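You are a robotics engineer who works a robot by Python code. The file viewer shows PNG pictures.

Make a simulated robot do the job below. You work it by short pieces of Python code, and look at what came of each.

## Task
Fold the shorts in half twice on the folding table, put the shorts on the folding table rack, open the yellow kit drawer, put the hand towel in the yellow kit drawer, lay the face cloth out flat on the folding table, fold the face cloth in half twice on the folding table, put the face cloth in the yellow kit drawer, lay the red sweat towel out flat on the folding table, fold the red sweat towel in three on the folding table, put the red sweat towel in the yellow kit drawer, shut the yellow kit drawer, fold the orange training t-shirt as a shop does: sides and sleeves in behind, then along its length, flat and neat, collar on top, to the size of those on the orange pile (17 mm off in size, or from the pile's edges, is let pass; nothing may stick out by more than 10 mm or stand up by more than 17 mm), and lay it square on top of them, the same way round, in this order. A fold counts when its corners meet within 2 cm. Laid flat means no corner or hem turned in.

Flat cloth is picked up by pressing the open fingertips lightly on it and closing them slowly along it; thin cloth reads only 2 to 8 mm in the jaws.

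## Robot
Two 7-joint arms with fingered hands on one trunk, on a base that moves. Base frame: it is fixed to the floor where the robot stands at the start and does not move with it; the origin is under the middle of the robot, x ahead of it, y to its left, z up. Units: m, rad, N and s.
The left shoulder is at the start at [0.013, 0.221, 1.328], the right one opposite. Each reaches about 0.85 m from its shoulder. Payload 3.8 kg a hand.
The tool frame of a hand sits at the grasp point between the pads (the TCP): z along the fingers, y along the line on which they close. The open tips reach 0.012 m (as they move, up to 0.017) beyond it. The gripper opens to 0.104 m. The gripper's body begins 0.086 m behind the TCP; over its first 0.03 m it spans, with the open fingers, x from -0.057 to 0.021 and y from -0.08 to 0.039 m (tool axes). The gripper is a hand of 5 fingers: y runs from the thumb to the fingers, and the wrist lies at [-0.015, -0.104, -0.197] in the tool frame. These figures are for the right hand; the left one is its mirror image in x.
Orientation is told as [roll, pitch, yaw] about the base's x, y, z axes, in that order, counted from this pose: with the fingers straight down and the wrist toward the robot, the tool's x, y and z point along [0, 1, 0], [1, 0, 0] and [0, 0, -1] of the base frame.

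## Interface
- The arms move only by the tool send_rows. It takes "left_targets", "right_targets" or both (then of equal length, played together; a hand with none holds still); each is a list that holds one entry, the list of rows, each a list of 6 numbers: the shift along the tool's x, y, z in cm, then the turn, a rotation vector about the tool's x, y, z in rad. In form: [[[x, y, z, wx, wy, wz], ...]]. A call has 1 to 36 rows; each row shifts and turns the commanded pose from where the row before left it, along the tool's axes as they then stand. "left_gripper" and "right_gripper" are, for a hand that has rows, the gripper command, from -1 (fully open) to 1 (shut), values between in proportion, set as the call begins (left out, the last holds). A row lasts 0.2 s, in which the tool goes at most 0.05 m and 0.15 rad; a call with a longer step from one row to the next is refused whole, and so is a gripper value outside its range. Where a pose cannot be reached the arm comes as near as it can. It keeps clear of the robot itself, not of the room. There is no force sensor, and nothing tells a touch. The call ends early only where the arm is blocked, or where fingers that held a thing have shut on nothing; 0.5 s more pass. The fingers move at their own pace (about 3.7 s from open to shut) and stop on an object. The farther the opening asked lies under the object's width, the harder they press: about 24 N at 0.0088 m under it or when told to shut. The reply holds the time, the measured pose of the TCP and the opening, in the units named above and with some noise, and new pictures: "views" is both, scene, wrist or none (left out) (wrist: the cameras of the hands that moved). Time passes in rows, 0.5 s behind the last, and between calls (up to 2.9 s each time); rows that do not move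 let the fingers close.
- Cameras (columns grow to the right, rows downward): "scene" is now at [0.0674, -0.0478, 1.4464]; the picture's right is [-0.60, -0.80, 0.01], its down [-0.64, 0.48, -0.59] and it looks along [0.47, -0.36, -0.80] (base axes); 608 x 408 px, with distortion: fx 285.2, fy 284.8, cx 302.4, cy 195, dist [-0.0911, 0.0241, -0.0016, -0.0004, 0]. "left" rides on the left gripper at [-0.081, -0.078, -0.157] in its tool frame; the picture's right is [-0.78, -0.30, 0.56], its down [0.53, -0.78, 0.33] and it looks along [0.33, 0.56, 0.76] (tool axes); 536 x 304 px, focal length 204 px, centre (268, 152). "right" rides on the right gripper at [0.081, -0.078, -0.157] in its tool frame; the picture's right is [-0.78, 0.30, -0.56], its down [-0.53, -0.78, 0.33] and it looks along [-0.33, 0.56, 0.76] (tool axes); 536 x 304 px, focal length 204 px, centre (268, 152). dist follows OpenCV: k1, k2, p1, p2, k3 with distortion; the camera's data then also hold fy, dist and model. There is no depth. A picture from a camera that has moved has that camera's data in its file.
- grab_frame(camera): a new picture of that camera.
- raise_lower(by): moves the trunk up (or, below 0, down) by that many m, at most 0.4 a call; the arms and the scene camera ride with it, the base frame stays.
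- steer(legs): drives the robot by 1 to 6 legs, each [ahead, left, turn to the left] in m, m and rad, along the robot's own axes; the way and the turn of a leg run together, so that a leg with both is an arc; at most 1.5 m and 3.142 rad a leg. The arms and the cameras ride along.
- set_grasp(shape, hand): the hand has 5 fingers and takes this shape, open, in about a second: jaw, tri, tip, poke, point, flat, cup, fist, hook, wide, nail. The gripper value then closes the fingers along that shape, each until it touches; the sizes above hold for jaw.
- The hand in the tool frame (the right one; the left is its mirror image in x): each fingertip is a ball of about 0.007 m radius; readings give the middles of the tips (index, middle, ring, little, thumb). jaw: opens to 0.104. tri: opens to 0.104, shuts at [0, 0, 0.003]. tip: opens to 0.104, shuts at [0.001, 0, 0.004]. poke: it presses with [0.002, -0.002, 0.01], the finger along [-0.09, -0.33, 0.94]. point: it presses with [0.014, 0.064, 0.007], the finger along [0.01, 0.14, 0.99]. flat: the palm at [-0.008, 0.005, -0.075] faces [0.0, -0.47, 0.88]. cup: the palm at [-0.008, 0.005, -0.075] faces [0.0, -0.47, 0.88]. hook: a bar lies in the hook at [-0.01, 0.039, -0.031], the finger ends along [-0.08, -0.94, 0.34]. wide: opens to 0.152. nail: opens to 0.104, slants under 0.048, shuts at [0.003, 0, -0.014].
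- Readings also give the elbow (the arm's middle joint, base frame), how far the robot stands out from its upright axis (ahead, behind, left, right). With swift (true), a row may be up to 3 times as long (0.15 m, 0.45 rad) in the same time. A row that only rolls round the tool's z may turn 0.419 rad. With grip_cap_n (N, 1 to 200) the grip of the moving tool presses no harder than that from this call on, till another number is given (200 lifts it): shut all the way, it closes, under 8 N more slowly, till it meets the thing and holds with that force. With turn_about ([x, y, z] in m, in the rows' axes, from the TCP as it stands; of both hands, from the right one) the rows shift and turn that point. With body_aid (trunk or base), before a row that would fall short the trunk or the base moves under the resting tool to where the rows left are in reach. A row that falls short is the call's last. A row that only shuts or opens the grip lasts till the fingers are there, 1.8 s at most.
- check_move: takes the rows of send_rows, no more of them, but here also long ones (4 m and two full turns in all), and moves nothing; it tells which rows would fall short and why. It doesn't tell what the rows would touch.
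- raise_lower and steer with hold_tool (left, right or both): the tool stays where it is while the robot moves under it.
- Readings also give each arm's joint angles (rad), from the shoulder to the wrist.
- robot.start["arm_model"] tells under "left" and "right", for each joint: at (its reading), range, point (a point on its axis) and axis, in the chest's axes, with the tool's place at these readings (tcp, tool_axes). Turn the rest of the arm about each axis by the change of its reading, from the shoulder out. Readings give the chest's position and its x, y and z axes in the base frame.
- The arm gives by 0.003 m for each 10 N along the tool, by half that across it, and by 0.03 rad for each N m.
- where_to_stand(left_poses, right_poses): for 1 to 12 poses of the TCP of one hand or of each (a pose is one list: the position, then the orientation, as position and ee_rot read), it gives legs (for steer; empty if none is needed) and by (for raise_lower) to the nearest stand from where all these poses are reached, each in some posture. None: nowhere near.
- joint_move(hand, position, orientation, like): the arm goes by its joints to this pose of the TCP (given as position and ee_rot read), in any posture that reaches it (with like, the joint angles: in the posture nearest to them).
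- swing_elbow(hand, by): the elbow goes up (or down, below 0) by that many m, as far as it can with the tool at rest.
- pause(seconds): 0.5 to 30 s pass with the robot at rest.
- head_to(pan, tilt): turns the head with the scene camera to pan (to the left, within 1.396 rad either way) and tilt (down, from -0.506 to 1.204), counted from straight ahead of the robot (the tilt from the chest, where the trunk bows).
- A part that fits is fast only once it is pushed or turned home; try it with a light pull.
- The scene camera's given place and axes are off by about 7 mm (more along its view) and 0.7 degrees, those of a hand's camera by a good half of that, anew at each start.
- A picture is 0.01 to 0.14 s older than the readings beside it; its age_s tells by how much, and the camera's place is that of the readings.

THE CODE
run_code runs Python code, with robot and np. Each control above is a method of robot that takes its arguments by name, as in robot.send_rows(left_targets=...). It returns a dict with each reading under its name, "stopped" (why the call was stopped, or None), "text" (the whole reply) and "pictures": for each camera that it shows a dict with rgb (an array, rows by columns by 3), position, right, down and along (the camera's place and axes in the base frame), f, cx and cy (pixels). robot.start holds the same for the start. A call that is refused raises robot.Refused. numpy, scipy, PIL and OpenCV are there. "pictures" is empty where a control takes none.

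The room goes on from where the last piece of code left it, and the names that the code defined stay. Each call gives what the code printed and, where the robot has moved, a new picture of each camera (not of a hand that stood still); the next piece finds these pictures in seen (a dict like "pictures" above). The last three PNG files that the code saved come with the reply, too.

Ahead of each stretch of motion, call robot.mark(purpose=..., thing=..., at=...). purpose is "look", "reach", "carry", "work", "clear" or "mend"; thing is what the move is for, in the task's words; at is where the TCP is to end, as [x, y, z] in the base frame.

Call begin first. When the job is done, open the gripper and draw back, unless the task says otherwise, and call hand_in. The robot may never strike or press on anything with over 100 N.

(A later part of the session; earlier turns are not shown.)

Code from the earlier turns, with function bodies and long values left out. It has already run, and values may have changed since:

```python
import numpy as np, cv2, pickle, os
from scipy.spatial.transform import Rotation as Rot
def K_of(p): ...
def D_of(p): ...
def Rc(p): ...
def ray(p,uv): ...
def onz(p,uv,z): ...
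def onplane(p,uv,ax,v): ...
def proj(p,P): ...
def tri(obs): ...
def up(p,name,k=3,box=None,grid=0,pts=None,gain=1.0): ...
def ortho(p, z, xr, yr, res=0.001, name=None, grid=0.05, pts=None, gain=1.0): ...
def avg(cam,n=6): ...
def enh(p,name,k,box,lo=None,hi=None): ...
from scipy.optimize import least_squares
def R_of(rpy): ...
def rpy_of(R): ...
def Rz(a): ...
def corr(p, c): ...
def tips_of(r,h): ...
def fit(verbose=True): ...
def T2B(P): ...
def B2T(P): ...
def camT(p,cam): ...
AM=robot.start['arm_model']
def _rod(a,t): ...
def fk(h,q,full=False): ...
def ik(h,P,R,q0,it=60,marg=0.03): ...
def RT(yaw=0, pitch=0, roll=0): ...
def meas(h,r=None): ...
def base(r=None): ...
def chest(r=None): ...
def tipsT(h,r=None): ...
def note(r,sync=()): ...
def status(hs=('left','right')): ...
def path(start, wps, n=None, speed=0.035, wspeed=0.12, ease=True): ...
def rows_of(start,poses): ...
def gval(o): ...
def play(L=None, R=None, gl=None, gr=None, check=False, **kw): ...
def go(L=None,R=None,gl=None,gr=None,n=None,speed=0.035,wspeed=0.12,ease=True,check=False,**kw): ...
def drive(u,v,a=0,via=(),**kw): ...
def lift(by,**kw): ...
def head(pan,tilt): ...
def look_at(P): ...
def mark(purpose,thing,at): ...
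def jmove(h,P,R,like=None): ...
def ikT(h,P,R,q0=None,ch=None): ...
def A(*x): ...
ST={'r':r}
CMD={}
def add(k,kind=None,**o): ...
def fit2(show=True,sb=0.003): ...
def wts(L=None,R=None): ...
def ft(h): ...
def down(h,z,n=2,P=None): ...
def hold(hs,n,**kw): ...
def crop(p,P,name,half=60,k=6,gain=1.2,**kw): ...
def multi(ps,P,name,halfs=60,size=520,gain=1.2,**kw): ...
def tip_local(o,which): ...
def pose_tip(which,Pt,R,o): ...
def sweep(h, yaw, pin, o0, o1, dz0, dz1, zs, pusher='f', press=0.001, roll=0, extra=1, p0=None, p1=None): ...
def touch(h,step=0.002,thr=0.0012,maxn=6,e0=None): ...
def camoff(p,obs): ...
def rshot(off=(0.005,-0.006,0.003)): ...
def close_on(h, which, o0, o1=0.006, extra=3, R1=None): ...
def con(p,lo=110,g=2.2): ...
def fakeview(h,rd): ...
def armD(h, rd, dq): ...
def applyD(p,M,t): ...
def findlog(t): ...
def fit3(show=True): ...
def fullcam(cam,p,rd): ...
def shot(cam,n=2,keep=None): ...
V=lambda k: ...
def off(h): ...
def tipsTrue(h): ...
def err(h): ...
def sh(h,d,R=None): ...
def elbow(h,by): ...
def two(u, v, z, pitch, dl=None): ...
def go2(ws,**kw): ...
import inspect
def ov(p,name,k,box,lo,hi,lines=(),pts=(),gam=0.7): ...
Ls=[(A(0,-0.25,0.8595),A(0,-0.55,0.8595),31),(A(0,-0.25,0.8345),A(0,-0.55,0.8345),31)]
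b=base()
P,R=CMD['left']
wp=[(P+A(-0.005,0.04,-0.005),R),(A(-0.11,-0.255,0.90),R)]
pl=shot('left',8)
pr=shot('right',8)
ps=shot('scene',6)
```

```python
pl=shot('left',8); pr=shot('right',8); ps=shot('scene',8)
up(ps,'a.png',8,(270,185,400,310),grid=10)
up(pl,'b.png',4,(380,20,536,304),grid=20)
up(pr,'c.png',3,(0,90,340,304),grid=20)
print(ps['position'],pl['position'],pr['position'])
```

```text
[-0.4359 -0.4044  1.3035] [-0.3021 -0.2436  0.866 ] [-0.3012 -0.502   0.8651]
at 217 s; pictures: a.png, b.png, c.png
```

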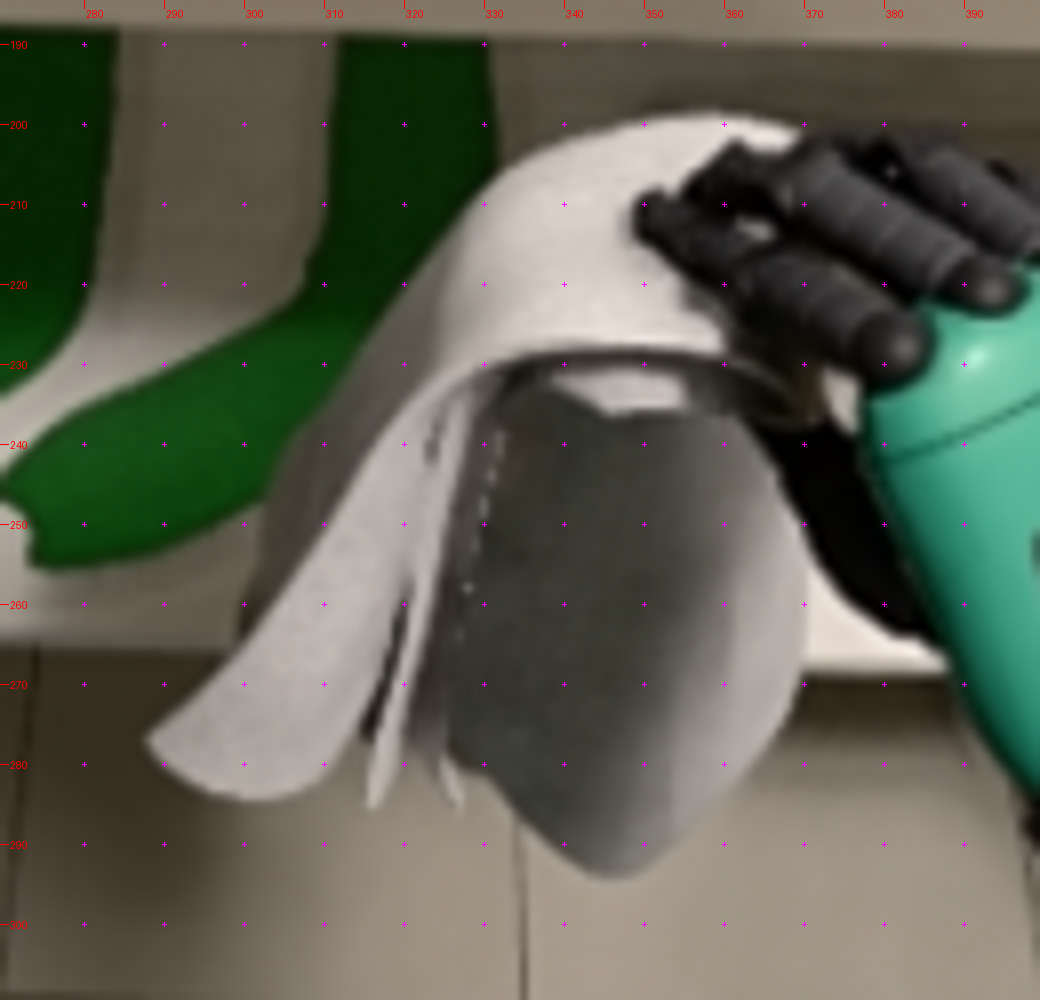

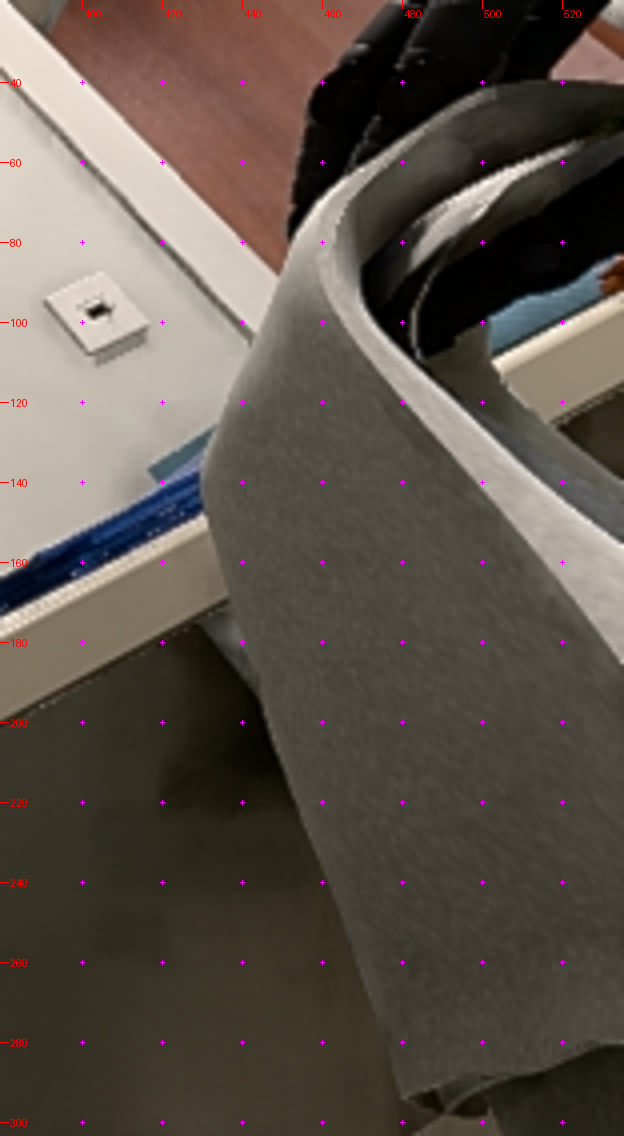

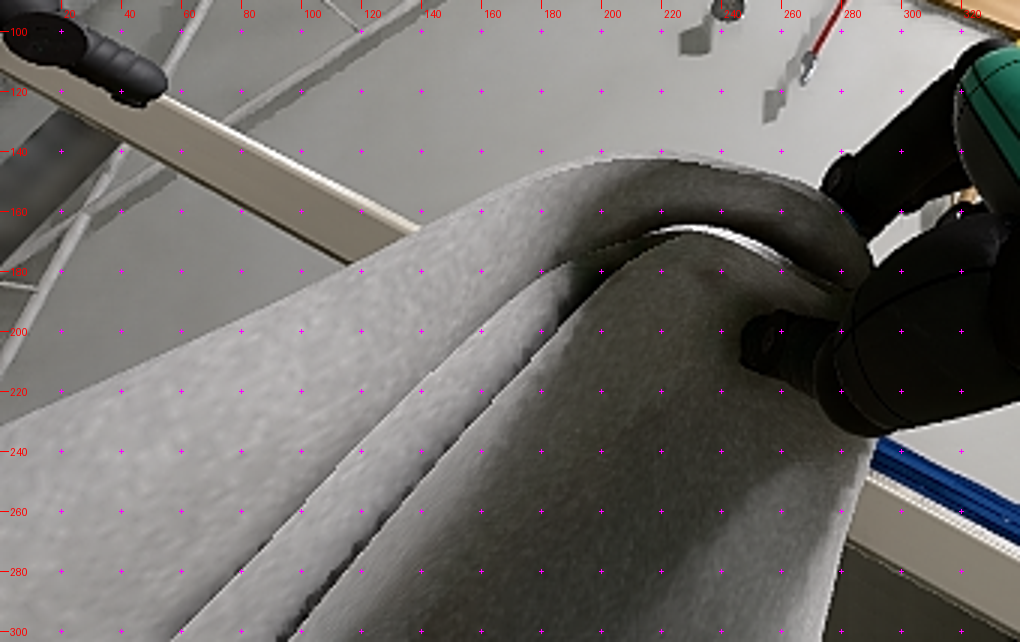

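```python
def ray(p,uv):
    P=onz(p,uv,p['position'][2]-1.0); d=P-p['position']; d/=np.linalg.norm(d)
    return d if d@p['along']>0 else -d
def curve3(p1,c1,p2,c2,tr=(0.2,0.9),ext=True):
    # for the points c1 of camera p1: the depth at which they fall on the polyline c2 of camera p2
    c2=np.array(c2,float)
    if ext: c2=np.r_[c2,[c2[-1]+(c2[-1]-c2[-2])*4]]
    D=np.concatenate([np.linspace(c2[i],c2[i+1],200) for i in range(len(c2)-1)]); out=[]
    for uv in c1:
        d=ray(p1,uv); ts=np.linspace(*tr,700); Ps=p1['position']+ts[:,None]*d
        ok=(Ps-p2['position'])@p2['along']>0.02
        q=np.array([np.ravel(proj(p2,P))[:2] for P in Ps]); e=np.linalg.norm(q[:,None]-D[None],axis=2).min(1); e[~ok]=1e9
        i=e.argmin(); out.append(Ps[i]); print(uv,np.round(Ps[i],3),round(e[i],1),np.round(q[i]))
    return np.array(out)
print('waist'); Ew=curve3(ps,[(330,229),(323,233),(317,239),(311,248),(305,257),(297,268),(288,277)],pr,[(220,142),(200,144),(170,152),(140,166),(60,204),(0,231)])
print('upper'); Eu=curve3(ps,[(327,234),(325,245),(322,257),(319,270),(316,285)],pr,[(190,177),(170,191),(120,237),(57,303)])
print('lower'); El=curve3(ps,[(332,238),(330,248),(328,258),(326,270),(325,280),(327,285)],pr,[(230,167),(205,180),(160,225),(95,303)])
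```

```text
waist
Traceback (most recent call last):
  File "code97", line 2, in ray
    P=onz(p,uv,p['position'][2]-1.0); d=P-p['position']; d/=np.linalg.norm(d)
  File "code97", line 2, in ray
    P=onz(p,uv,p['position'][2]-1.0); d=P-p['position']; d/=np.linalg.norm(d)
  File "code97", line 2, in ray
    P=onz(p,uv,p['position'][2]-1.0); d=P-p['position']; d/=np.linalg.norm(d)
RecursionError: maximum recursion depth exceeded
at 217 s; pictures: none, as the robot has not moved
```

```python
src=open('/workdir/lib.py').read()
i=src.index('def ray('); print(src[:src.index('def corr(')] if 'def corr(' in src else src[:3000])
import re
j=src.index('\ndef ',i+5); exec(src[i:j])
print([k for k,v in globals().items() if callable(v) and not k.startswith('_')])
```

```text
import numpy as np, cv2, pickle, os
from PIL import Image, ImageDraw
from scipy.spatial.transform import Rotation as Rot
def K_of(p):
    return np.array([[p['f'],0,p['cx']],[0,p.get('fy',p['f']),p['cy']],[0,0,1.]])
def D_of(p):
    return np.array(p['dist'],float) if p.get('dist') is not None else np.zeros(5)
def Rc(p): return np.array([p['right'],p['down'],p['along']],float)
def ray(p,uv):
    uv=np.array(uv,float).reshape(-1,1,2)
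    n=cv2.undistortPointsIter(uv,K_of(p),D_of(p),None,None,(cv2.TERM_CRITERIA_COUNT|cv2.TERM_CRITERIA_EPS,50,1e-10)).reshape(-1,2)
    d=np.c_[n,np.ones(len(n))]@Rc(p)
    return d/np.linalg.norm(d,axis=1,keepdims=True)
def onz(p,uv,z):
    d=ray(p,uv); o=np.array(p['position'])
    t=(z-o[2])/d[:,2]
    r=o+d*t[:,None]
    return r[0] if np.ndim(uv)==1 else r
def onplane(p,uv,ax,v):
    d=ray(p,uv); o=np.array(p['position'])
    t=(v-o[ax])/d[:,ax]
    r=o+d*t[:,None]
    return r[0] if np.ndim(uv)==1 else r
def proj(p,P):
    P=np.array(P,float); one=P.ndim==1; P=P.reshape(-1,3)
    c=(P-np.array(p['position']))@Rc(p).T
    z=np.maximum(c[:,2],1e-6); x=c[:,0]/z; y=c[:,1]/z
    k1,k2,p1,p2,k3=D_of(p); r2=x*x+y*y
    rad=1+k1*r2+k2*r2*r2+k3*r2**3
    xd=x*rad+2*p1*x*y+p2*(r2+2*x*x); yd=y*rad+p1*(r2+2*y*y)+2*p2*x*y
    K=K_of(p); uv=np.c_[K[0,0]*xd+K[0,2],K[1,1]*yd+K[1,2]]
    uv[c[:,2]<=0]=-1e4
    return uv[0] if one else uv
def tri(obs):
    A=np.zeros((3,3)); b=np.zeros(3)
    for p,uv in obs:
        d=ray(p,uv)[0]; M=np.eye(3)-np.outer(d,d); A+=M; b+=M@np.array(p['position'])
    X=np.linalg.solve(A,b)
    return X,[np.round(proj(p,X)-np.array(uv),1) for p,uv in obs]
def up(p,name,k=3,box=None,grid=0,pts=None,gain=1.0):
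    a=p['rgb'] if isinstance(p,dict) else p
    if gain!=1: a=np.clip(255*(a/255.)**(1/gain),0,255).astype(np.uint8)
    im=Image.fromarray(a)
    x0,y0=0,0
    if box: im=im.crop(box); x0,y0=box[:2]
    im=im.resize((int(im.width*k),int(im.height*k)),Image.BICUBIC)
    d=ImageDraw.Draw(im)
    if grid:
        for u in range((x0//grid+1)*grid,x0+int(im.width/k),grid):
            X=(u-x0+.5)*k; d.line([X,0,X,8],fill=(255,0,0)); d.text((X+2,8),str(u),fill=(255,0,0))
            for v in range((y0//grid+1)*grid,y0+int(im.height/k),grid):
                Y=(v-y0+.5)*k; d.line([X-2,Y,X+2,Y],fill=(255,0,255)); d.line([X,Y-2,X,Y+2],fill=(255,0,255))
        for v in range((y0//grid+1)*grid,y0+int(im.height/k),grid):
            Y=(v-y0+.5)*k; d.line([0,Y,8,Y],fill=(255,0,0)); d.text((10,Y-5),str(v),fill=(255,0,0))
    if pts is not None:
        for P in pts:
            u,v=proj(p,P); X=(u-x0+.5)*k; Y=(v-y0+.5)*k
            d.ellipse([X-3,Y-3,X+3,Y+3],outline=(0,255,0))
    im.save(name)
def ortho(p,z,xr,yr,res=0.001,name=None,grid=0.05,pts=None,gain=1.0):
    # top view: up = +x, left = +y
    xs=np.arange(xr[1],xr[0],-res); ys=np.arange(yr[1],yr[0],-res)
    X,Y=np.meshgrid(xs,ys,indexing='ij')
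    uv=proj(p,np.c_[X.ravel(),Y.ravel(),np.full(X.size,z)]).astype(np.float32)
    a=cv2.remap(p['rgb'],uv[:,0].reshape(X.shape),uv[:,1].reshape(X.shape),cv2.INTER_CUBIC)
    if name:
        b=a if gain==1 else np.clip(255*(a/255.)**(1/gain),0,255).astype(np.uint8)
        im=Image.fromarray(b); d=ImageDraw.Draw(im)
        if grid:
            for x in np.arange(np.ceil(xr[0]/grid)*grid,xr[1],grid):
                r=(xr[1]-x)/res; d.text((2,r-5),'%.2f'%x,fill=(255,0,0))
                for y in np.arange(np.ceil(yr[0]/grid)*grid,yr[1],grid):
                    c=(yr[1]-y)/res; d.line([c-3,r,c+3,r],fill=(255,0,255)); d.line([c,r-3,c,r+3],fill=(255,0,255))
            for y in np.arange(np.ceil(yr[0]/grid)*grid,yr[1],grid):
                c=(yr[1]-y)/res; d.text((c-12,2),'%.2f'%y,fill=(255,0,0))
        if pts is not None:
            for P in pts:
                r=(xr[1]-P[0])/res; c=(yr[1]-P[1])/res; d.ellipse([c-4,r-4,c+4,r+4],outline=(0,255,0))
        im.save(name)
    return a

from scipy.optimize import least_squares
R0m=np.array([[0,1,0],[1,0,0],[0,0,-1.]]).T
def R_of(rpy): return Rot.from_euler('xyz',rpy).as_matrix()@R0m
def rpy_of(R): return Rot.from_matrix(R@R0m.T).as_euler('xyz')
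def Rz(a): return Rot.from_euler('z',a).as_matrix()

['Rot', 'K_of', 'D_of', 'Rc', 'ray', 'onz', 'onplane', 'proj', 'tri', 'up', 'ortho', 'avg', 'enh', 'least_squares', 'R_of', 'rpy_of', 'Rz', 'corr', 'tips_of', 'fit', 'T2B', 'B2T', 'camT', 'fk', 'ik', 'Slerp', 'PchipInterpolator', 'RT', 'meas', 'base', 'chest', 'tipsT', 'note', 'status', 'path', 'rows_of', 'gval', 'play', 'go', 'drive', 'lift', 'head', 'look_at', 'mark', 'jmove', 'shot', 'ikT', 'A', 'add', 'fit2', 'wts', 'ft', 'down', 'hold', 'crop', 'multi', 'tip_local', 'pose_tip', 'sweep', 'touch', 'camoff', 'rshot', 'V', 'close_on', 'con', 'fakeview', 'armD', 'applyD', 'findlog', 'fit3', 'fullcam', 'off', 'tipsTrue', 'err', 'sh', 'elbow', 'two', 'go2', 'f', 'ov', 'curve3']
at 217 s; pictures: none, as the robot has not moved
```

```python
def curve3(p1,c1,p2,c2,tr=(0.2,0.9),ext=True):
    c2=np.array(c2,float)
    if ext: c2=np.r_[c2,[c2[-1]+(c2[-1]-c2[-2])*4]]
    D=np.concatenate([np.linspace(c2[i],c2[i+1],200) for i in range(len(c2)-1)]); out=[]
    for uv in c1:
        d=ray(p1,uv)[0]; ts=np.linspace(*tr,700); Ps=p1['position']+ts[:,None]*d
        q=proj(p2,Ps); e=np.linalg.norm(q[:,None]-D[None],axis=2).min(1)
        i=e.argmin(); out.append(Ps[i]); print(uv,np.round(Ps[i],3),round(e[i],1),np.round(q[i]), np.round(proj(pl,Ps[i])))
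    return np.array(out)
print('waist'); Ew=curve3(ps,[(330,229),(323,233),(317,239),(311,248),(305,257),(297,268),(288,277)],pr,[(220,142),(200,144),(170,152),(140,166),(60,204),(0,231)])
print('upper'); Eu=curve3(ps,[(327,234),(325,245),(322,257),(319,270),(316,285)],pr,[(190,177),(170,191),(120,237),(57,303)])
print('lower'); El=curve3(ps,[(332,238),(330,248),(328,258),(326,270),(325,280),(327,285)],pr,[(230,167),(205,180),(160,225),(95,303)])
```

```text
waist
(330, 229) [-0.156 -0.434  0.902] 0.3 [209. 143.] [458.  80.]
(323, 233) [-0.158 -0.423  0.891] 0.4 [188. 148.] [458.  93.]
(317, 239) [-0.162 -0.413  0.879] 0.4 [164. 154.] [465. 107.]
(311, 248) [-0.168 -0.403  0.857] 0.3 [128. 172.] [484. 132.]
(305, 257) [-0.175 -0.392  0.835] 0.2 [ 84. 193.] [509. 163.]
(297, 268) [-0.183 -0.377  0.806] 0.5 [ 11. 226.] [548. 217.]
(288, 277) [-0.188 -0.359  0.776] 0.7 [-82. 267.] [591. 298.]
upper
(327, 234) [-0.147 -0.431  0.872] 0.0 [187. 179.] [472. 115.]
(325, 245) [-0.158 -0.428  0.852] 0.3 [162. 198.] [502. 129.]
(322, 257) [-0.166 -0.424  0.823] 0.1 [120. 237.] [547. 162.]
(319, 270) [-0.174 -0.42   0.783] 0.5 [ 52. 308.] [618. 221.]
(316, 285) [-0.184 -0.415  0.734] 0.5 [-81. 447.] [758. 331.]
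lower
(332, 238) [-0.149 -0.44   0.862] 0.2 [190. 195.] [492. 118.]
(330, 248) [-0.157 -0.438  0.841] 0.0 [164. 221.] [523. 137.]
(328, 258) [-0.163 -0.436  0.813] 0.2 [129. 262.] [565. 169.]
(326, 270) [-0.171 -0.434  0.778] 0.5 [ 70. 332.] [636. 218.]
(325, 280) [-0.179 -0.433  0.748] 0.8 [ -0. 418.] [722. 274.]
(327, 285) [-0.189 -0.437  0.748] 0.7 [-29. 451.] [777. 276.]
at 217 s; pictures: none, as the robot has not moved
```

```python
def RZ(yaw,elev,phi,h='left'):
    # z: heading yaw, elevation elev; y turned by phi from the outward horizontal (left for the left hand) toward up; degrees
    y_,e,p=np.radians([yaw,elev,phi]); z=A(np.cos(y_)*np.cos(e),np.sin(y_)*np.cos(e),np.sin(e))
    l=A(-np.sin(y_),np.cos(y_),0); u=np.cross(z,l); s=1 if h=='left' else -1
    y=np.cos(p)*s*l+np.sin(p)*u
    return np.c_[np.cross(y,z),y,z]
print(np.round(RZ(-28,-16,90)-RT(-28,74),3))
print(np.array(AM['left']['range']).T, np.array(AM['right']['range']).T)
c,Rc_=chest(); ch=(c+A(-0.14,0,0),Rc_)
W=[(A(-0.20,-0.29,0.86),RZ(-25,-10,50)),(A(-0.235,-0.375,0.815),RZ(-18,0,15)),(A(-0.125,-0.405,0.81),RZ(-15,0,15)),(A(-0.113,-0.355,0.835),RZ(-20,-5,45)),(A(-0.122,-0.335,0.89),RZ(-22,-16,90))]
q=ST['r']['left_joint angles']; q,e=ikT('left',*CMD['left'],q,ch); print(q,e)
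for P,R in W:
    q,e=ikT('left',P,R,q,ch); print(np.round(q,2),round(e,4),'cam',np.round(P+R@A(-0.081,-0.078,-0.157),3),'wrist',np.round(P+R@A(0.015,-0.104,-0.197),3))
P,R=CMD['right']; print('right cam',P+R@A(0.081,-0.078,-0.157),'wrist',P+R@A(-0.015,-0.104,-0.197))
```

```text
[[ 0.  0.  0.]
 [ 0.  0. -0.]
 [-0.  0.  0.]]
[[-1.1519 -0.4014 -2.5656  0.0349 -2.8623 -2.0071 -3.002 ]
 [ 2.9671  2.5656  2.5656  2.5133  2.8623  2.0071  3.002 ]] [[-1.1519 -0.4014 -2.5656  0.0349 -2.8623 -2.0071 -3.002 ]
 [ 2.9671  2.5656  2.5656  2.5133  2.8623  2.0071  3.002 ]]
[ 1.0184  0.9022 -1.6181  1.5062 -1.7124 -0.9739  2.8837] 1.3632605784136183e-05
[ 0.68  0.77 -1.52  1.71 -1.37 -1.36  2.91] 0.0001 cam [-0.389 -0.326  0.88 ] wrist [-0.413 -0.252  0.806]
[ 0.26  0.39 -1.16  1.61 -1.35 -1.48  2.97] 0.1016 cam [-0.414 -0.418  0.873] wrist [-0.452 -0.406  0.774]
[ 0.24 -0.01 -0.71  1.2  -1.62 -1.11  2.97] 0.1145 cam [-0.302 -0.457  0.868] wrist [-0.34  -0.447  0.769]
[ 0.65  0.35 -1.29  1.2  -1.42 -1.29  2.97] 0.0331 cam [-0.298 -0.407  0.851] wrist [-0.326 -0.345  0.768]
[ 0.84  0.72 -1.44  1.56 -1.58 -0.96  2.51] 0.0001 cam [-0.312 -0.346  0.858] wrist [-0.319 -0.239  0.844]
right cam [-0.311  -0.4978  0.8637] wrist [-0.3023 -0.6038  0.8501]
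at 217 s; pictures: none, as the robot has not moved
```

```python
def jsim(h,q0,q1,ch,n=9):
    c,Rc_=ch
    for t in np.linspace(0,1,n):
        q=np.array(q0)*(1-t)+np.array(q1)*t; P,R,ax,pt=fk(h,q,True); P=Rc_@P+c; R=Rc_@R
        s=-1 if h=='left' else 1
        print(round(t,2),'tcp',np.round(P,3),'cam',np.round(P+R@A(s*0.081,-0.078,-0.157),3),'wr',np.round(P+R@A(-s*0.015,-0.104,-0.197),3),'elb',np.round(Rc_@pt[3]+c,3))
ch=(c+A(-0.16,0,0),Rc_)
q0=np.array(ST['r']['left_joint angles'])
W=[(A(-0.245,-0.36,0.82),RZ(-18,0,15)),(A(-0.125,-0.405,0.81),RZ(-15,0,15)),(A(-0.113,-0.355,0.835),RZ(-20,-5,45)),(A(-0.122,-0.335,0.89),RZ(-22,-16,90))]
for seed in ([0.4,0.3,-0.8,1.6,1.3,1.2,0.3],[0.5,0.6,-1.3,1.7,1.5,1.3,0.2]):
    q=seed; Q=[]
    for P,R in W:
        q,e=ikT('left',P,R,q,ch); Q.append(q); print(np.round(q,2),round(e,4))
    jsim('left',q0,Q[0],ch)
```

```text
[ 0.12  0.18 -0.87  1.48  1.43  1.22  0.09] 0.0
[ 0.51 -0.15 -0.82  0.8   1.44  1.21  0.26] 0.0
[ 0.5   0.16 -0.91  1.05  1.31  1.08 -0.04] 0.0
[ 0.54  0.58 -0.96  1.48  1.2   0.69 -0.52] 0.0001
0.0 tcp [-0.271 -0.255  0.901] cam [-0.461 -0.245  0.87 ] wr [-0.456 -0.139  0.856] elb [-0.598  0.071  1.066]
0.12 tcp [-0.251 -0.274  0.799] cam [-0.441 -0.282  0.836] wr [-0.447 -0.175  0.841] elb [-0.587  0.052  1.035]
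0.25 tcp [-0.283 -0.325  0.718] cam [-0.449 -0.319  0.816] wr [-0.441 -0.213  0.829] elb [-0.582  0.028  1.004]
0.38 tcp [-0.339 -0.402  0.689] cam [-0.469 -0.353  0.823] wr [-0.439 -0.25   0.819] elb [-0.584  0.002  0.974]
0.5 tcp [-0.381 -0.482  0.723] cam [-0.483 -0.375  0.848] wr [-0.439 -0.285  0.81 ] elb [-0.593 -0.026  0.946]
0.62 tcp [-0.38  -0.532  0.798] cam [-0.484 -0.387  0.873] wr [-0.442 -0.317  0.803] elb [-0.606 -0.057  0.922]
0.75 tcp [-0.334 -0.524  0.868] cam [-0.475 -0.394  0.887] wr [-0.446 -0.345  0.796] elb [-0.625 -0.09   0.902]
0.88 tcp [-0.271 -0.457  0.884] cam [-0.456 -0.402  0.89 ] wr [-0.453 -0.37   0.788] elb [-0.647 -0.123  0.888]
1.0 tcp [-0.245 -0.36   0.82 ] cam [-0.424 -0.403  0.878] wr [-0.462 -0.391  0.779] elb [-0.671 -0.157  0.88 ]
[ 0.36  0.32 -1.2   1.48  1.73  1.47  0.09] 0.0
[ 0.64 -0.07 -1.14  0.8   1.78  1.35  0.27] 0.0
[ 0.68  0.25 -1.26  1.05  1.65  1.25 -0.05] 0.0
[ 0.84  0.68 -1.39  1.48  1.52  0.91 -0.59] 0.0
0.0 tcp [-0.271 -0.255  0.901] cam [-0.461 -0.245  0.87 ] wr [-0.456 -0.139  0.856] elb [-0.598  0.071  1.066]
0.12 tcp [-0.256 -0.267  0.785] cam [-0.444 -0.274  0.832] wr [-0.448 -0.168  0.84 ] elb [-0.586  0.054  1.041]
0.25 tcp [-0.301 -0.314  0.699] cam [-0.457 -0.304  0.813] wr [-0.444 -0.199  0.826] elb [-0.579  0.035  1.015]
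0.38 tcp [-0.368 -0.39   0.676] cam [-0.479 -0.331  0.823] wr [-0.442 -0.231  0.814] elb [-0.575  0.013  0.991]
0.5 tcp [-0.412 -0.469  0.72 ] cam [-0.49  -0.348  0.849] wr [-0.442 -0.264  0.803] elb [-0.576 -0.01   0.967]
0.62 tcp [-0.404 -0.516  0.803] cam [-0.488 -0.356  0.872] wr [-0.445 -0.297  0.795] elb [-0.58  -0.036  0.945]
0.75 tcp [-0.347 -0.508  0.874] cam [-0.479 -0.367  0.883] wr [-0.449 -0.329  0.788] elb [-0.587 -0.064  0.926]
0.88 tcp [-0.275 -0.446  0.884] cam [-0.459 -0.386  0.887] wr [-0.455 -0.36   0.782] elb [-0.598 -0.092  0.909]
1.0 tcp [-0.245 -0.36   0.82 ] cam [-0.424 -0.403  0.878] wr [-0.462 -0.391  0.779] elb [-0.611 -0.122  0.896]
at 217 s; pictures: none, as the robot has not moved
```

```python
def family(h,P,R,q0,ch,n=7):
    out=[]
    rg=np.array(AM[h]['range']).copy()
    for q3 in np.linspace(-2.0,0.2,n):
        c_,R_=ch; Pc=R_.T@(P-c_); Rr=R_.T@R
        def f(x):
            q=np.r_[x[:2],q3,x[2:]]; p,r=fk(h,q); return np.r_[p-Pc,0.3*Rot.from_matrix(r@Rr.T).as_rotvec()]
        x0=np.r_[q0[:2],q0[3:]] if not out else np.r_[out[-1][:2],out[-1][3:]]
        s=least_squares(f,x0); q=np.r_[s.x[:2],q3,s.x[2:]]; out.append(q)
        print('  ',np.round(q,2),round(np.linalg.norm(s.fun),4),'elb',np.round(R_@fk(h,q,True)[3][3]+c_,2))
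ch=(c+A(-0.12,0,0),Rc_)
for P,R in [(A(-0.225,-0.36,0.85),RZ(-25,-15,40)),(A(-0.125,-0.405,0.82),RZ(-25,-15,40))]:
    print(P); family('left',P,R,q0,ch,5)
```

```text
[-0.225 -0.36   0.85 ]
   [ 1.03  0.56 -2.    1.82 -0.95 -1.74  2.9 ] 0.0 elb [-0.45 -0.06  1.  ]
   [ 0.54  0.62 -1.45  1.82 -1.28 -1.41  2.74] 0.0 elb [-0.54 -0.04  0.94]
   [ 0.07  0.45 -0.9   1.82 -1.62 -1.02  2.69] 0.0 elb [-0.64 -0.08  0.9 ]
   [-0.33 -0.11 -0.35  1.82 -2.51 -0.47  3.11] 0.0 elb [-0.75 -0.23  0.9 ]
   [-0.39 -0.91  0.2   1.82 -4.33 -0.72  4.41] 0.0 elb [-0.71 -0.41  1.  ]
[-0.125 -0.405  0.82 ]
   [ 1.1   0.28 -2.    1.35 -0.76 -1.56  3.06] 0.0 elb [-0.42 -0.13  1.  ]
   [ 0.71  0.34 -1.45  1.35 -1.19 -1.29  2.87] 0.0 elb [-0.49 -0.12  0.94]
   [ 0.34  0.19 -0.9   1.35 -1.65 -0.94  2.82] 0.0 elb [-0.57 -0.16  0.89]
   [ 0.07 -0.2  -0.35  1.35 -2.45 -0.57  3.1 ] 0.0 elb [-0.64 -0.25  0.89]
   [ 0.03 -0.68  0.2   1.35 -3.77 -0.55  3.93] 0.0 elb [-0.64 -0.37  0.94]
at 217 s; pictures: none, as the robot has not moved
```

```python
RG=RZ(-12,-15,40)
Pg=A(-0.115,-0.411,0.808); Ppre=Pg-0.10*RG[:,2]
mark('mend','shorts',Ppre)
b=base(); drive(b[0]-0.11,b[1],np.degrees(b[2]),hold_tool='right')
status()
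wp=[(A(-0.225,-0.33,0.865),RZ(-20,-15,60)),(Ppre,RG)]
t=go(L=wp+[(Pg,RG),(A(-0.103,-0.352,0.828),RZ(-12,-15,50))],check=True)
if 'every row' in t:
    go(L=wp,gl=-1,n=10)
    status()
    pl=shot('left',4); pr=shot('right',4); ps=shot('scene',4)
    T=tipsT('left'); Tg=T+Pg-Ppre
    up(pl,'a.png',2,pts=Tg,gain=1.3); up(pr,'b.png',2,pts=Tg,gain=1.3); up(ps,'c.png',5,(230,150,430,330),pts=Tg)
```

```text
t 219.9 base [-0.6837 -0.4121 -0.0055] chest [-0.6798 -0.4079  1.176 ] trunk [-0.248, 0.208] out [0.59, 0.38, 0.55, 0.48]
  left [-0.22   -0.2548  0.9005] err [0. 0. 0.] mm [0. 0. 0.] open 0.0594 q [0.86, 1.175, -1.695, 1.955, -1.731, -1.138, 2.644] elb [-0.5481  0.0713  1.066 ]
  right [-0.1208 -0.4814  0.8946] err [0. 0. 0.] mm [0. 0. 0.] open 0.0 q [1.168, 0.794, -1.885, 1.637, 1.639, 1.105, -0.487] elb [-0.4513 -0.818   1.052 ]
check: every row is in reach
left fingertips at the last pose, as now bent (base frame): [[0.363, -0.264, 0.858], [0.361, -0.251, 0.848], [0.355, -0.238, 0.839], [0.342, -0.225, 0.833], [0.345, -0.307, 0.799]]
t 223.4 base [-0.6836 -0.4121 -0.0055] chest [-0.6805 -0.4081  1.1761] trunk [-0.248, 0.208] out [0.59, 0.38, 0.36, 0.48]
  left [-0.2101 -0.3899  0.8341] err [-0.5961  1.0566  0.2181] mm [ 0.002  0.004 -0.006] open 0.102 q [0.546, 0.353, -1.461, 1.599, -1.241, -1.641, 2.653] elb [-0.5188 -0.1134  0.9149]
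  right [-0.1213 -0.4814  0.8947] err [-0.5097 -0.0137  0.1   ] mm [-0.001  0.001 -0.002] open 0.0 q [1.166, 0.792, -1.885, 1.635, 1.639, 1.105, -0.485] elb [-0.4513 -0.818   1.052 ]
at 223 s; pictures: scene, left, a.png, b.png, c.png
```

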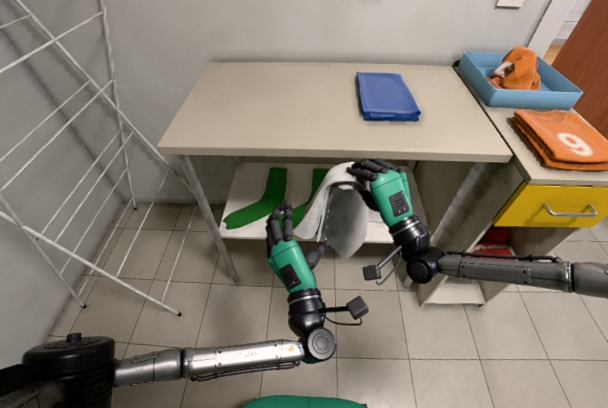

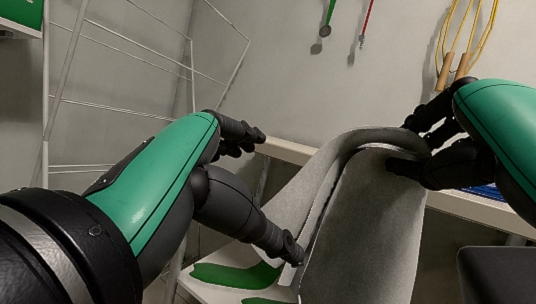

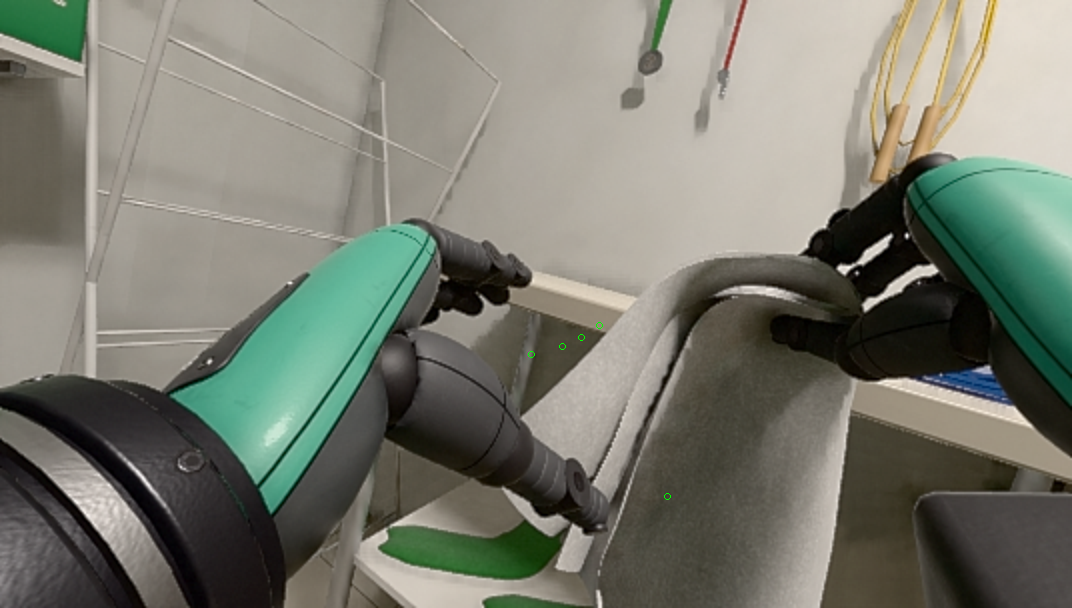

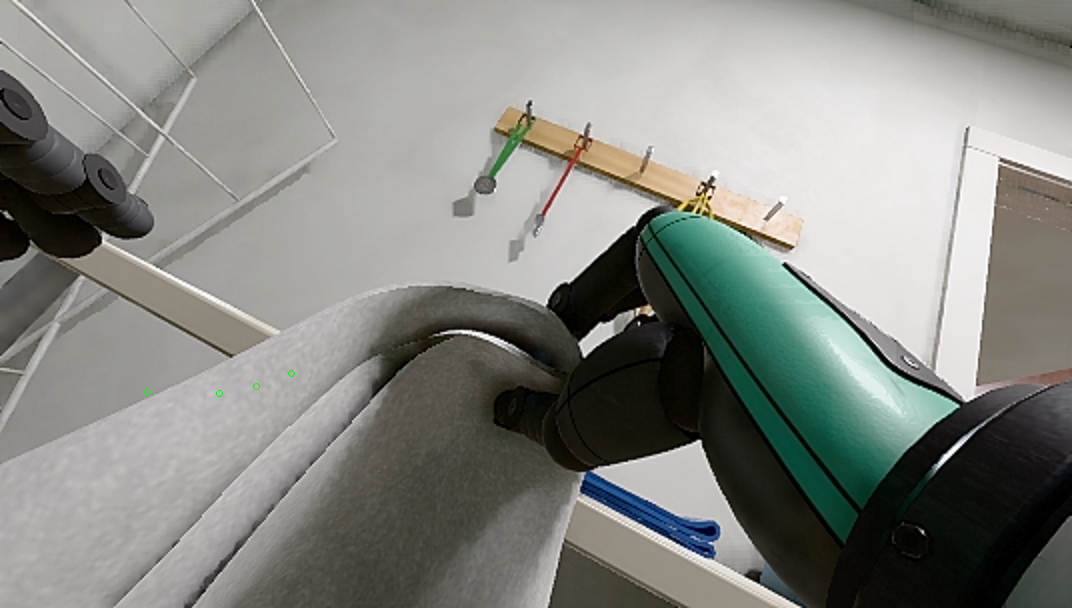

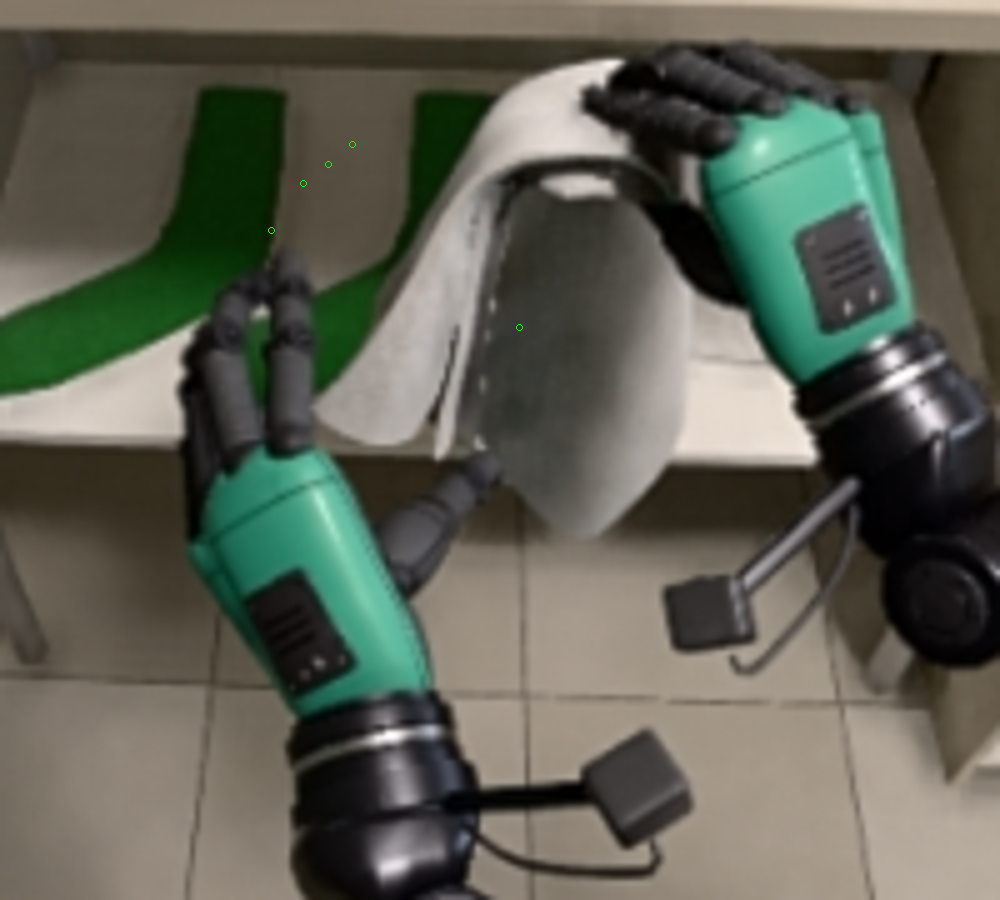

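```python
def camP(h,P,R): return P+R@A(-0.081 if h=='left' else 0.081,-0.078,-0.157)
RG=RZ(-20,-15,40)
Rr=RT(30,52); Pr=CMD['right'][0].copy()
print(camP('right',Pr,Rr),camP('left',Pg,RG))
Ppre=A(-0.225,-0.385,0.835)
mark('mend','shorts',Ppre)
go(L=[(Ppre,RG)],R=[(Pr,Rr)],n=6)
hold(['right'],3)
status()
pl=shot('left',4); pr=shot('right',4); ps=shot('scene',4)
up(pl,'a.png',4,(220,90,470,304),grid=20,gain=1.3); up(pr,'b.png',3,(0,90,340,304),grid=20,gain=1.3); up(ps,'c.png',9,(275,150,385,270),grid=10)
```

```text
[-0.3101 -0.4972  0.9298] [-0.2929 -0.4653  0.8601]
t 225.7 base [-0.6836 -0.4121 -0.0055] chest [-0.6805 -0.4081  1.1761] trunk [-0.248, 0.208] out [0.59, 0.38, 0.39, 0.51]
  left [-0.2254 -0.384   0.8359] err [-0.4015  1.0247  0.9   ] mm [0.005 0.001 0.004] open 0.102 q [0.548, 0.478, -1.503, 1.714, -1.269, -1.555, 2.695] elb [-0.5243 -0.0789  0.9249]
  right [-0.1218 -0.4818  0.8948] err [-0.9718 -0.34    0.2   ] mm [ 0.004 -0.001 -0.002] open 0.0 q [1.306, 0.932, -1.85, 1.885, 2.108, 0.705, -0.829] elb [-0.4626 -0.8465  1.091 ]
at 226 s; pictures: scene, right, left, a.png, b.png, c.png
```

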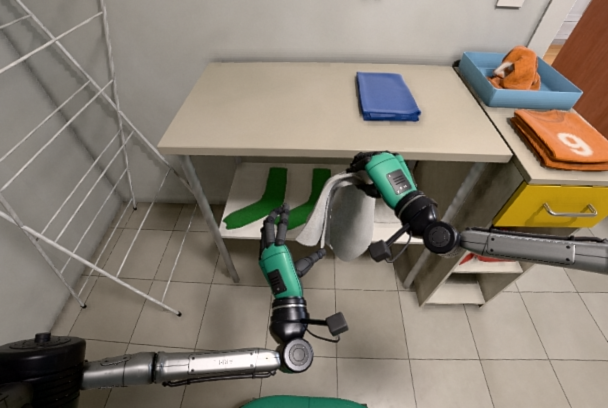

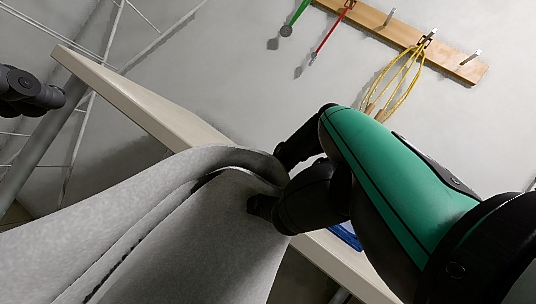

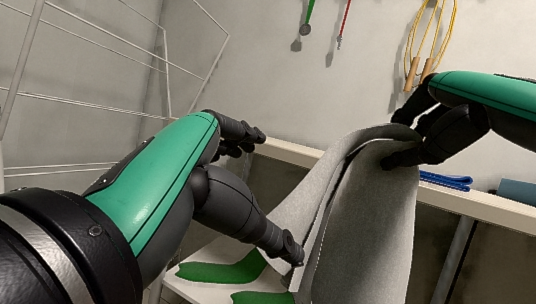

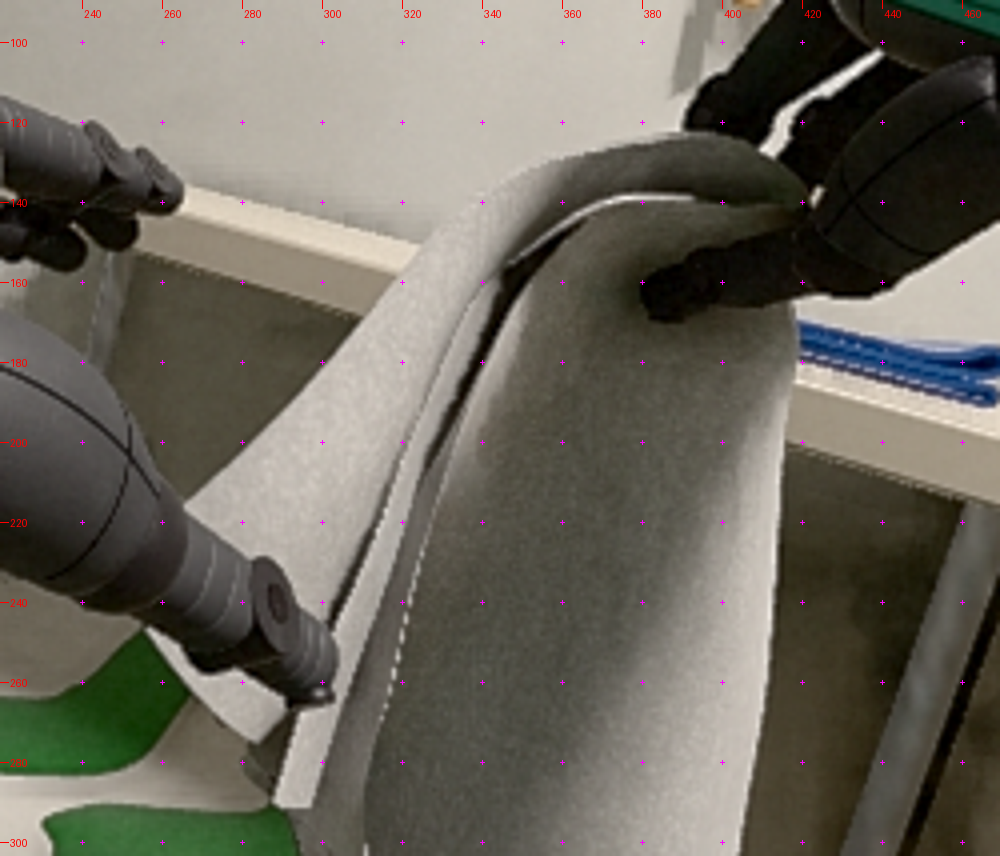

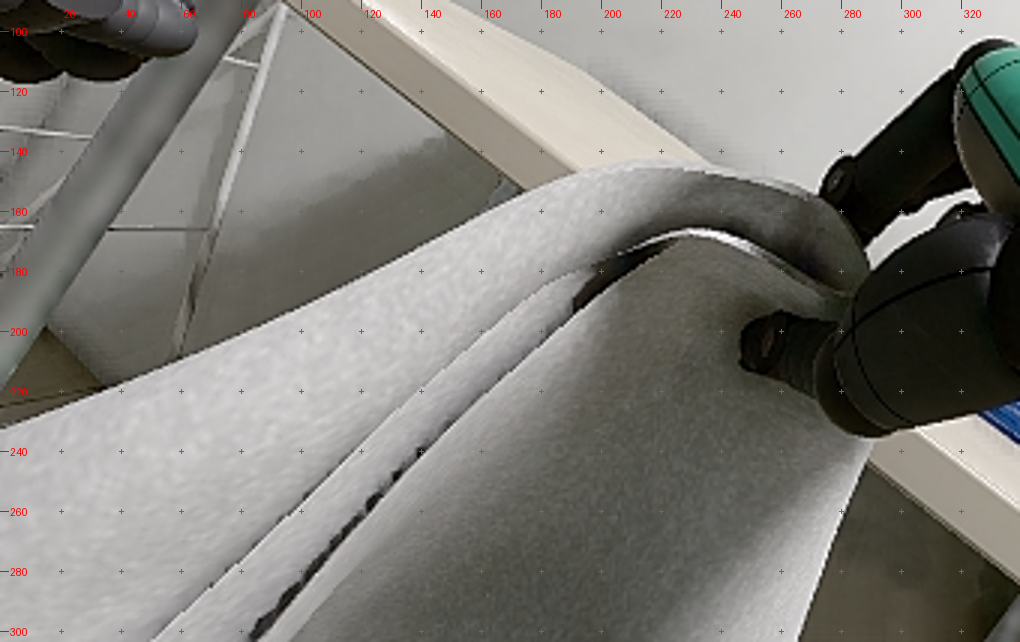

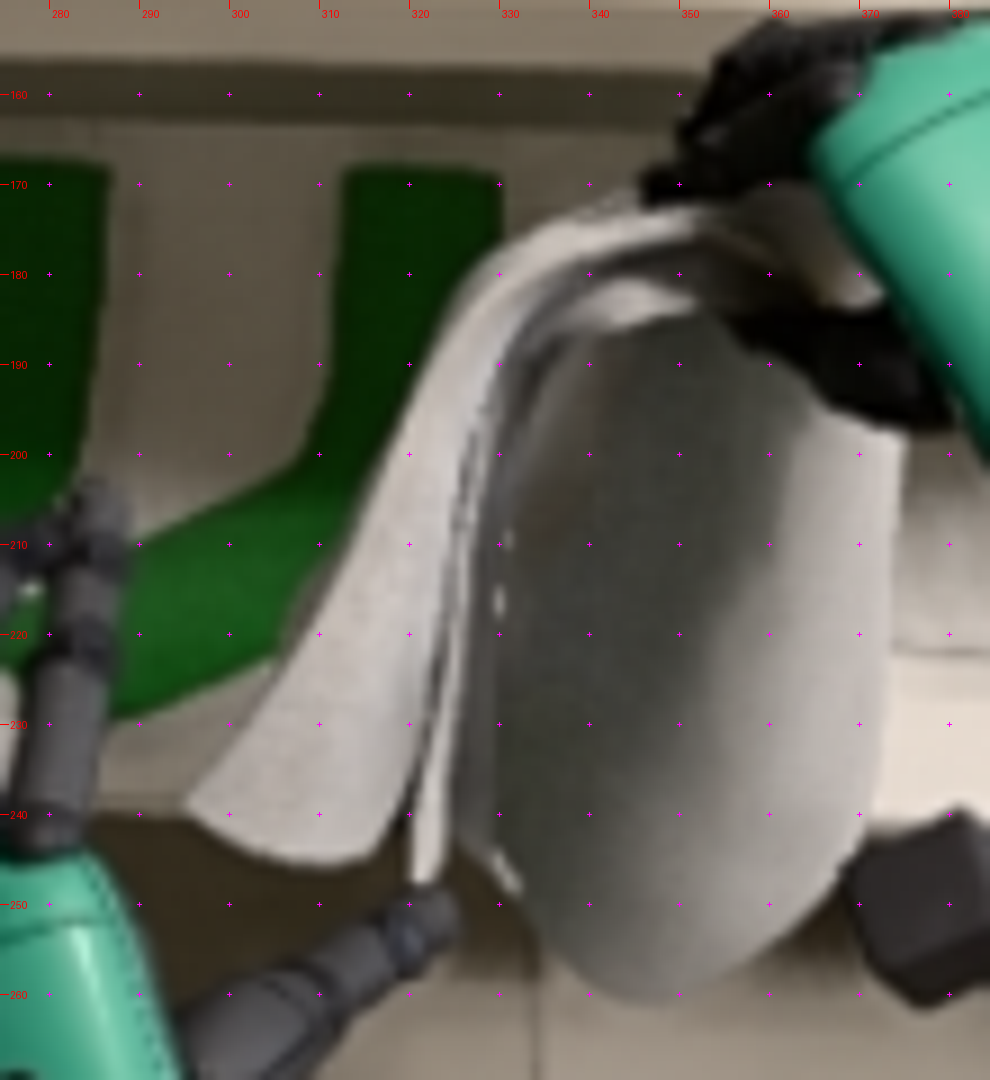

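```python
print('waist'); Ew=curve3(ps,[(330,177),(324,185),(319,198),(313,210),(305,224),(295,239)],pr,[(220,144),(200,147),(175,152),(140,170),(60,209),(0,232)],tr=(0.3,0.9))
print('upper'); Eu=curve3(pl,[(344,160),(330,182),(318,213),(305,244),(294,267),(288,290)],pr,[(195,180),(175,187),(120,237),(52,303)],tr=(0.1,0.5))
print('lower'); El=curve3(pl,[(358,150),(345,173),(330,210),(322,238),(315,268),(311,300)],pr,[(230,168),(205,181),(160,223),(92,303)],tr=(0.1,0.5))
print(tipsT('left'))
```

```text
waist
(330, 177) [-0.144 -0.436  0.906] 0.2 [217. 145.] [348. 132.]
(324, 185) [-0.154 -0.424  0.893] 0.1 [192. 149.] [335. 140.]
(319, 198) [-0.17  -0.415  0.872] 0.1 [153. 163.] [320. 155.]
(313, 210) [-0.181 -0.404  0.846] 0.2 [108. 185.] [303. 176.]
(305, 224) [-0.192 -0.388  0.812] 0.2 [ 44. 215.] [279. 202.]
(295, 239) [-0.207 -0.367  0.776] 0.5 [-44. 249.] [248. 230.]
upper
(344, 160) [-0.16  -0.441  0.873] 0.0 [188. 182.] [344. 160.]
(330, 182) [-0.169 -0.433  0.846] 0.1 [151. 208.] [330. 182.]
(318, 213) [-0.183 -0.43   0.813] 0.2 [104. 252.] [318. 213.]
(305, 244) [-0.191 -0.427  0.779] 0.2 [ 57. 299.] [305. 244.]
(294, 267) [-0.194 -0.423  0.752] 0.2 [ 21. 333.] [294. 267.]
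(288, 290) [-0.207 -0.424  0.734] 0.5 [-26. 379.] [288. 290.]
lower
(358, 150) [-0.15  -0.452  0.888] 0.1 [217. 175.] [358. 150.]
(345, 173) [-0.159 -0.446  0.86 ] 0.1 [183. 202.] [345. 173.]
(330, 210) [-0.168 -0.441  0.816] 0.2 [137. 250.] [330. 210.]
(322, 238) [-0.176 -0.441  0.786] 0.1 [102. 292.] [322. 238.]
(315, 268) [-0.188 -0.443  0.757] 0.5 [ 59. 342.] [315. 268.]
(311, 300) [-0.206 -0.447  0.736] 0.5 [  2. 410.] [311. 300.]
[[-0.1981 -0.35    0.8764]
 [-0.1976 -0.339   0.8636]
 [-0.1987 -0.327   0.8534]
 [-0.2178 -0.3111  0.8438]
 [-0.2484 -0.4239  0.7975]]
at 226 s; pictures: none, as the robot has not moved
```

```python
Pg=A(-0.122,-0.422,0.809)
mark('reach','shorts',Pg)
wp=[(A(-0.198,-0.417,0.827),RG),(Pg,RG)]
t=go(L=wp,check=True)
if 'every row' in t:
    go(L=wp,n=8)
    status()
    pl=shot('left',4); pr=shot('right',4); ps=shot('scene',4)
    up(pl,'a.png',2,gain=1.3); up(ps,'c.png',7,(260,150,400,290))
```

```text
check: every row is in reach
left fingertips at the last pose, as now bent (base frame): [[0.365, -0.317, 0.849], [0.364, -0.306, 0.837], [0.36, -0.294, 0.826], [0.339, -0.282, 0.818], [0.327, -0.399, 0.771]]
t 228.4 base [-0.6836 -0.4121 -0.0055] chest [-0.6802 -0.408   1.1754] trunk [-0.248, 0.208] out [0.6, 0.38, 0.33, 0.51]
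  left [-0.1227 -0.4204  0.8098] err [-0.6978  1.5698  0.8   ] mm [0.003 0.    0.003] open 0.102 q [0.693, 0.227, -1.457, 1.257, -1.178, -1.391, 2.843] elb [-0.4788 -0.1507  0.9291]
  right [-0.1212 -0.4816  0.8948] err [-0.4281 -0.1292  0.2   ] mm [ 0.004 -0.001 -0.002] open 0.0 q [1.307, 0.932, -1.848, 1.887, 2.11, 0.705, -0.831] elb [-0.4615 -0.8467  1.0911]
at 230 s; pictures: scene, left, a.png, c.png
```

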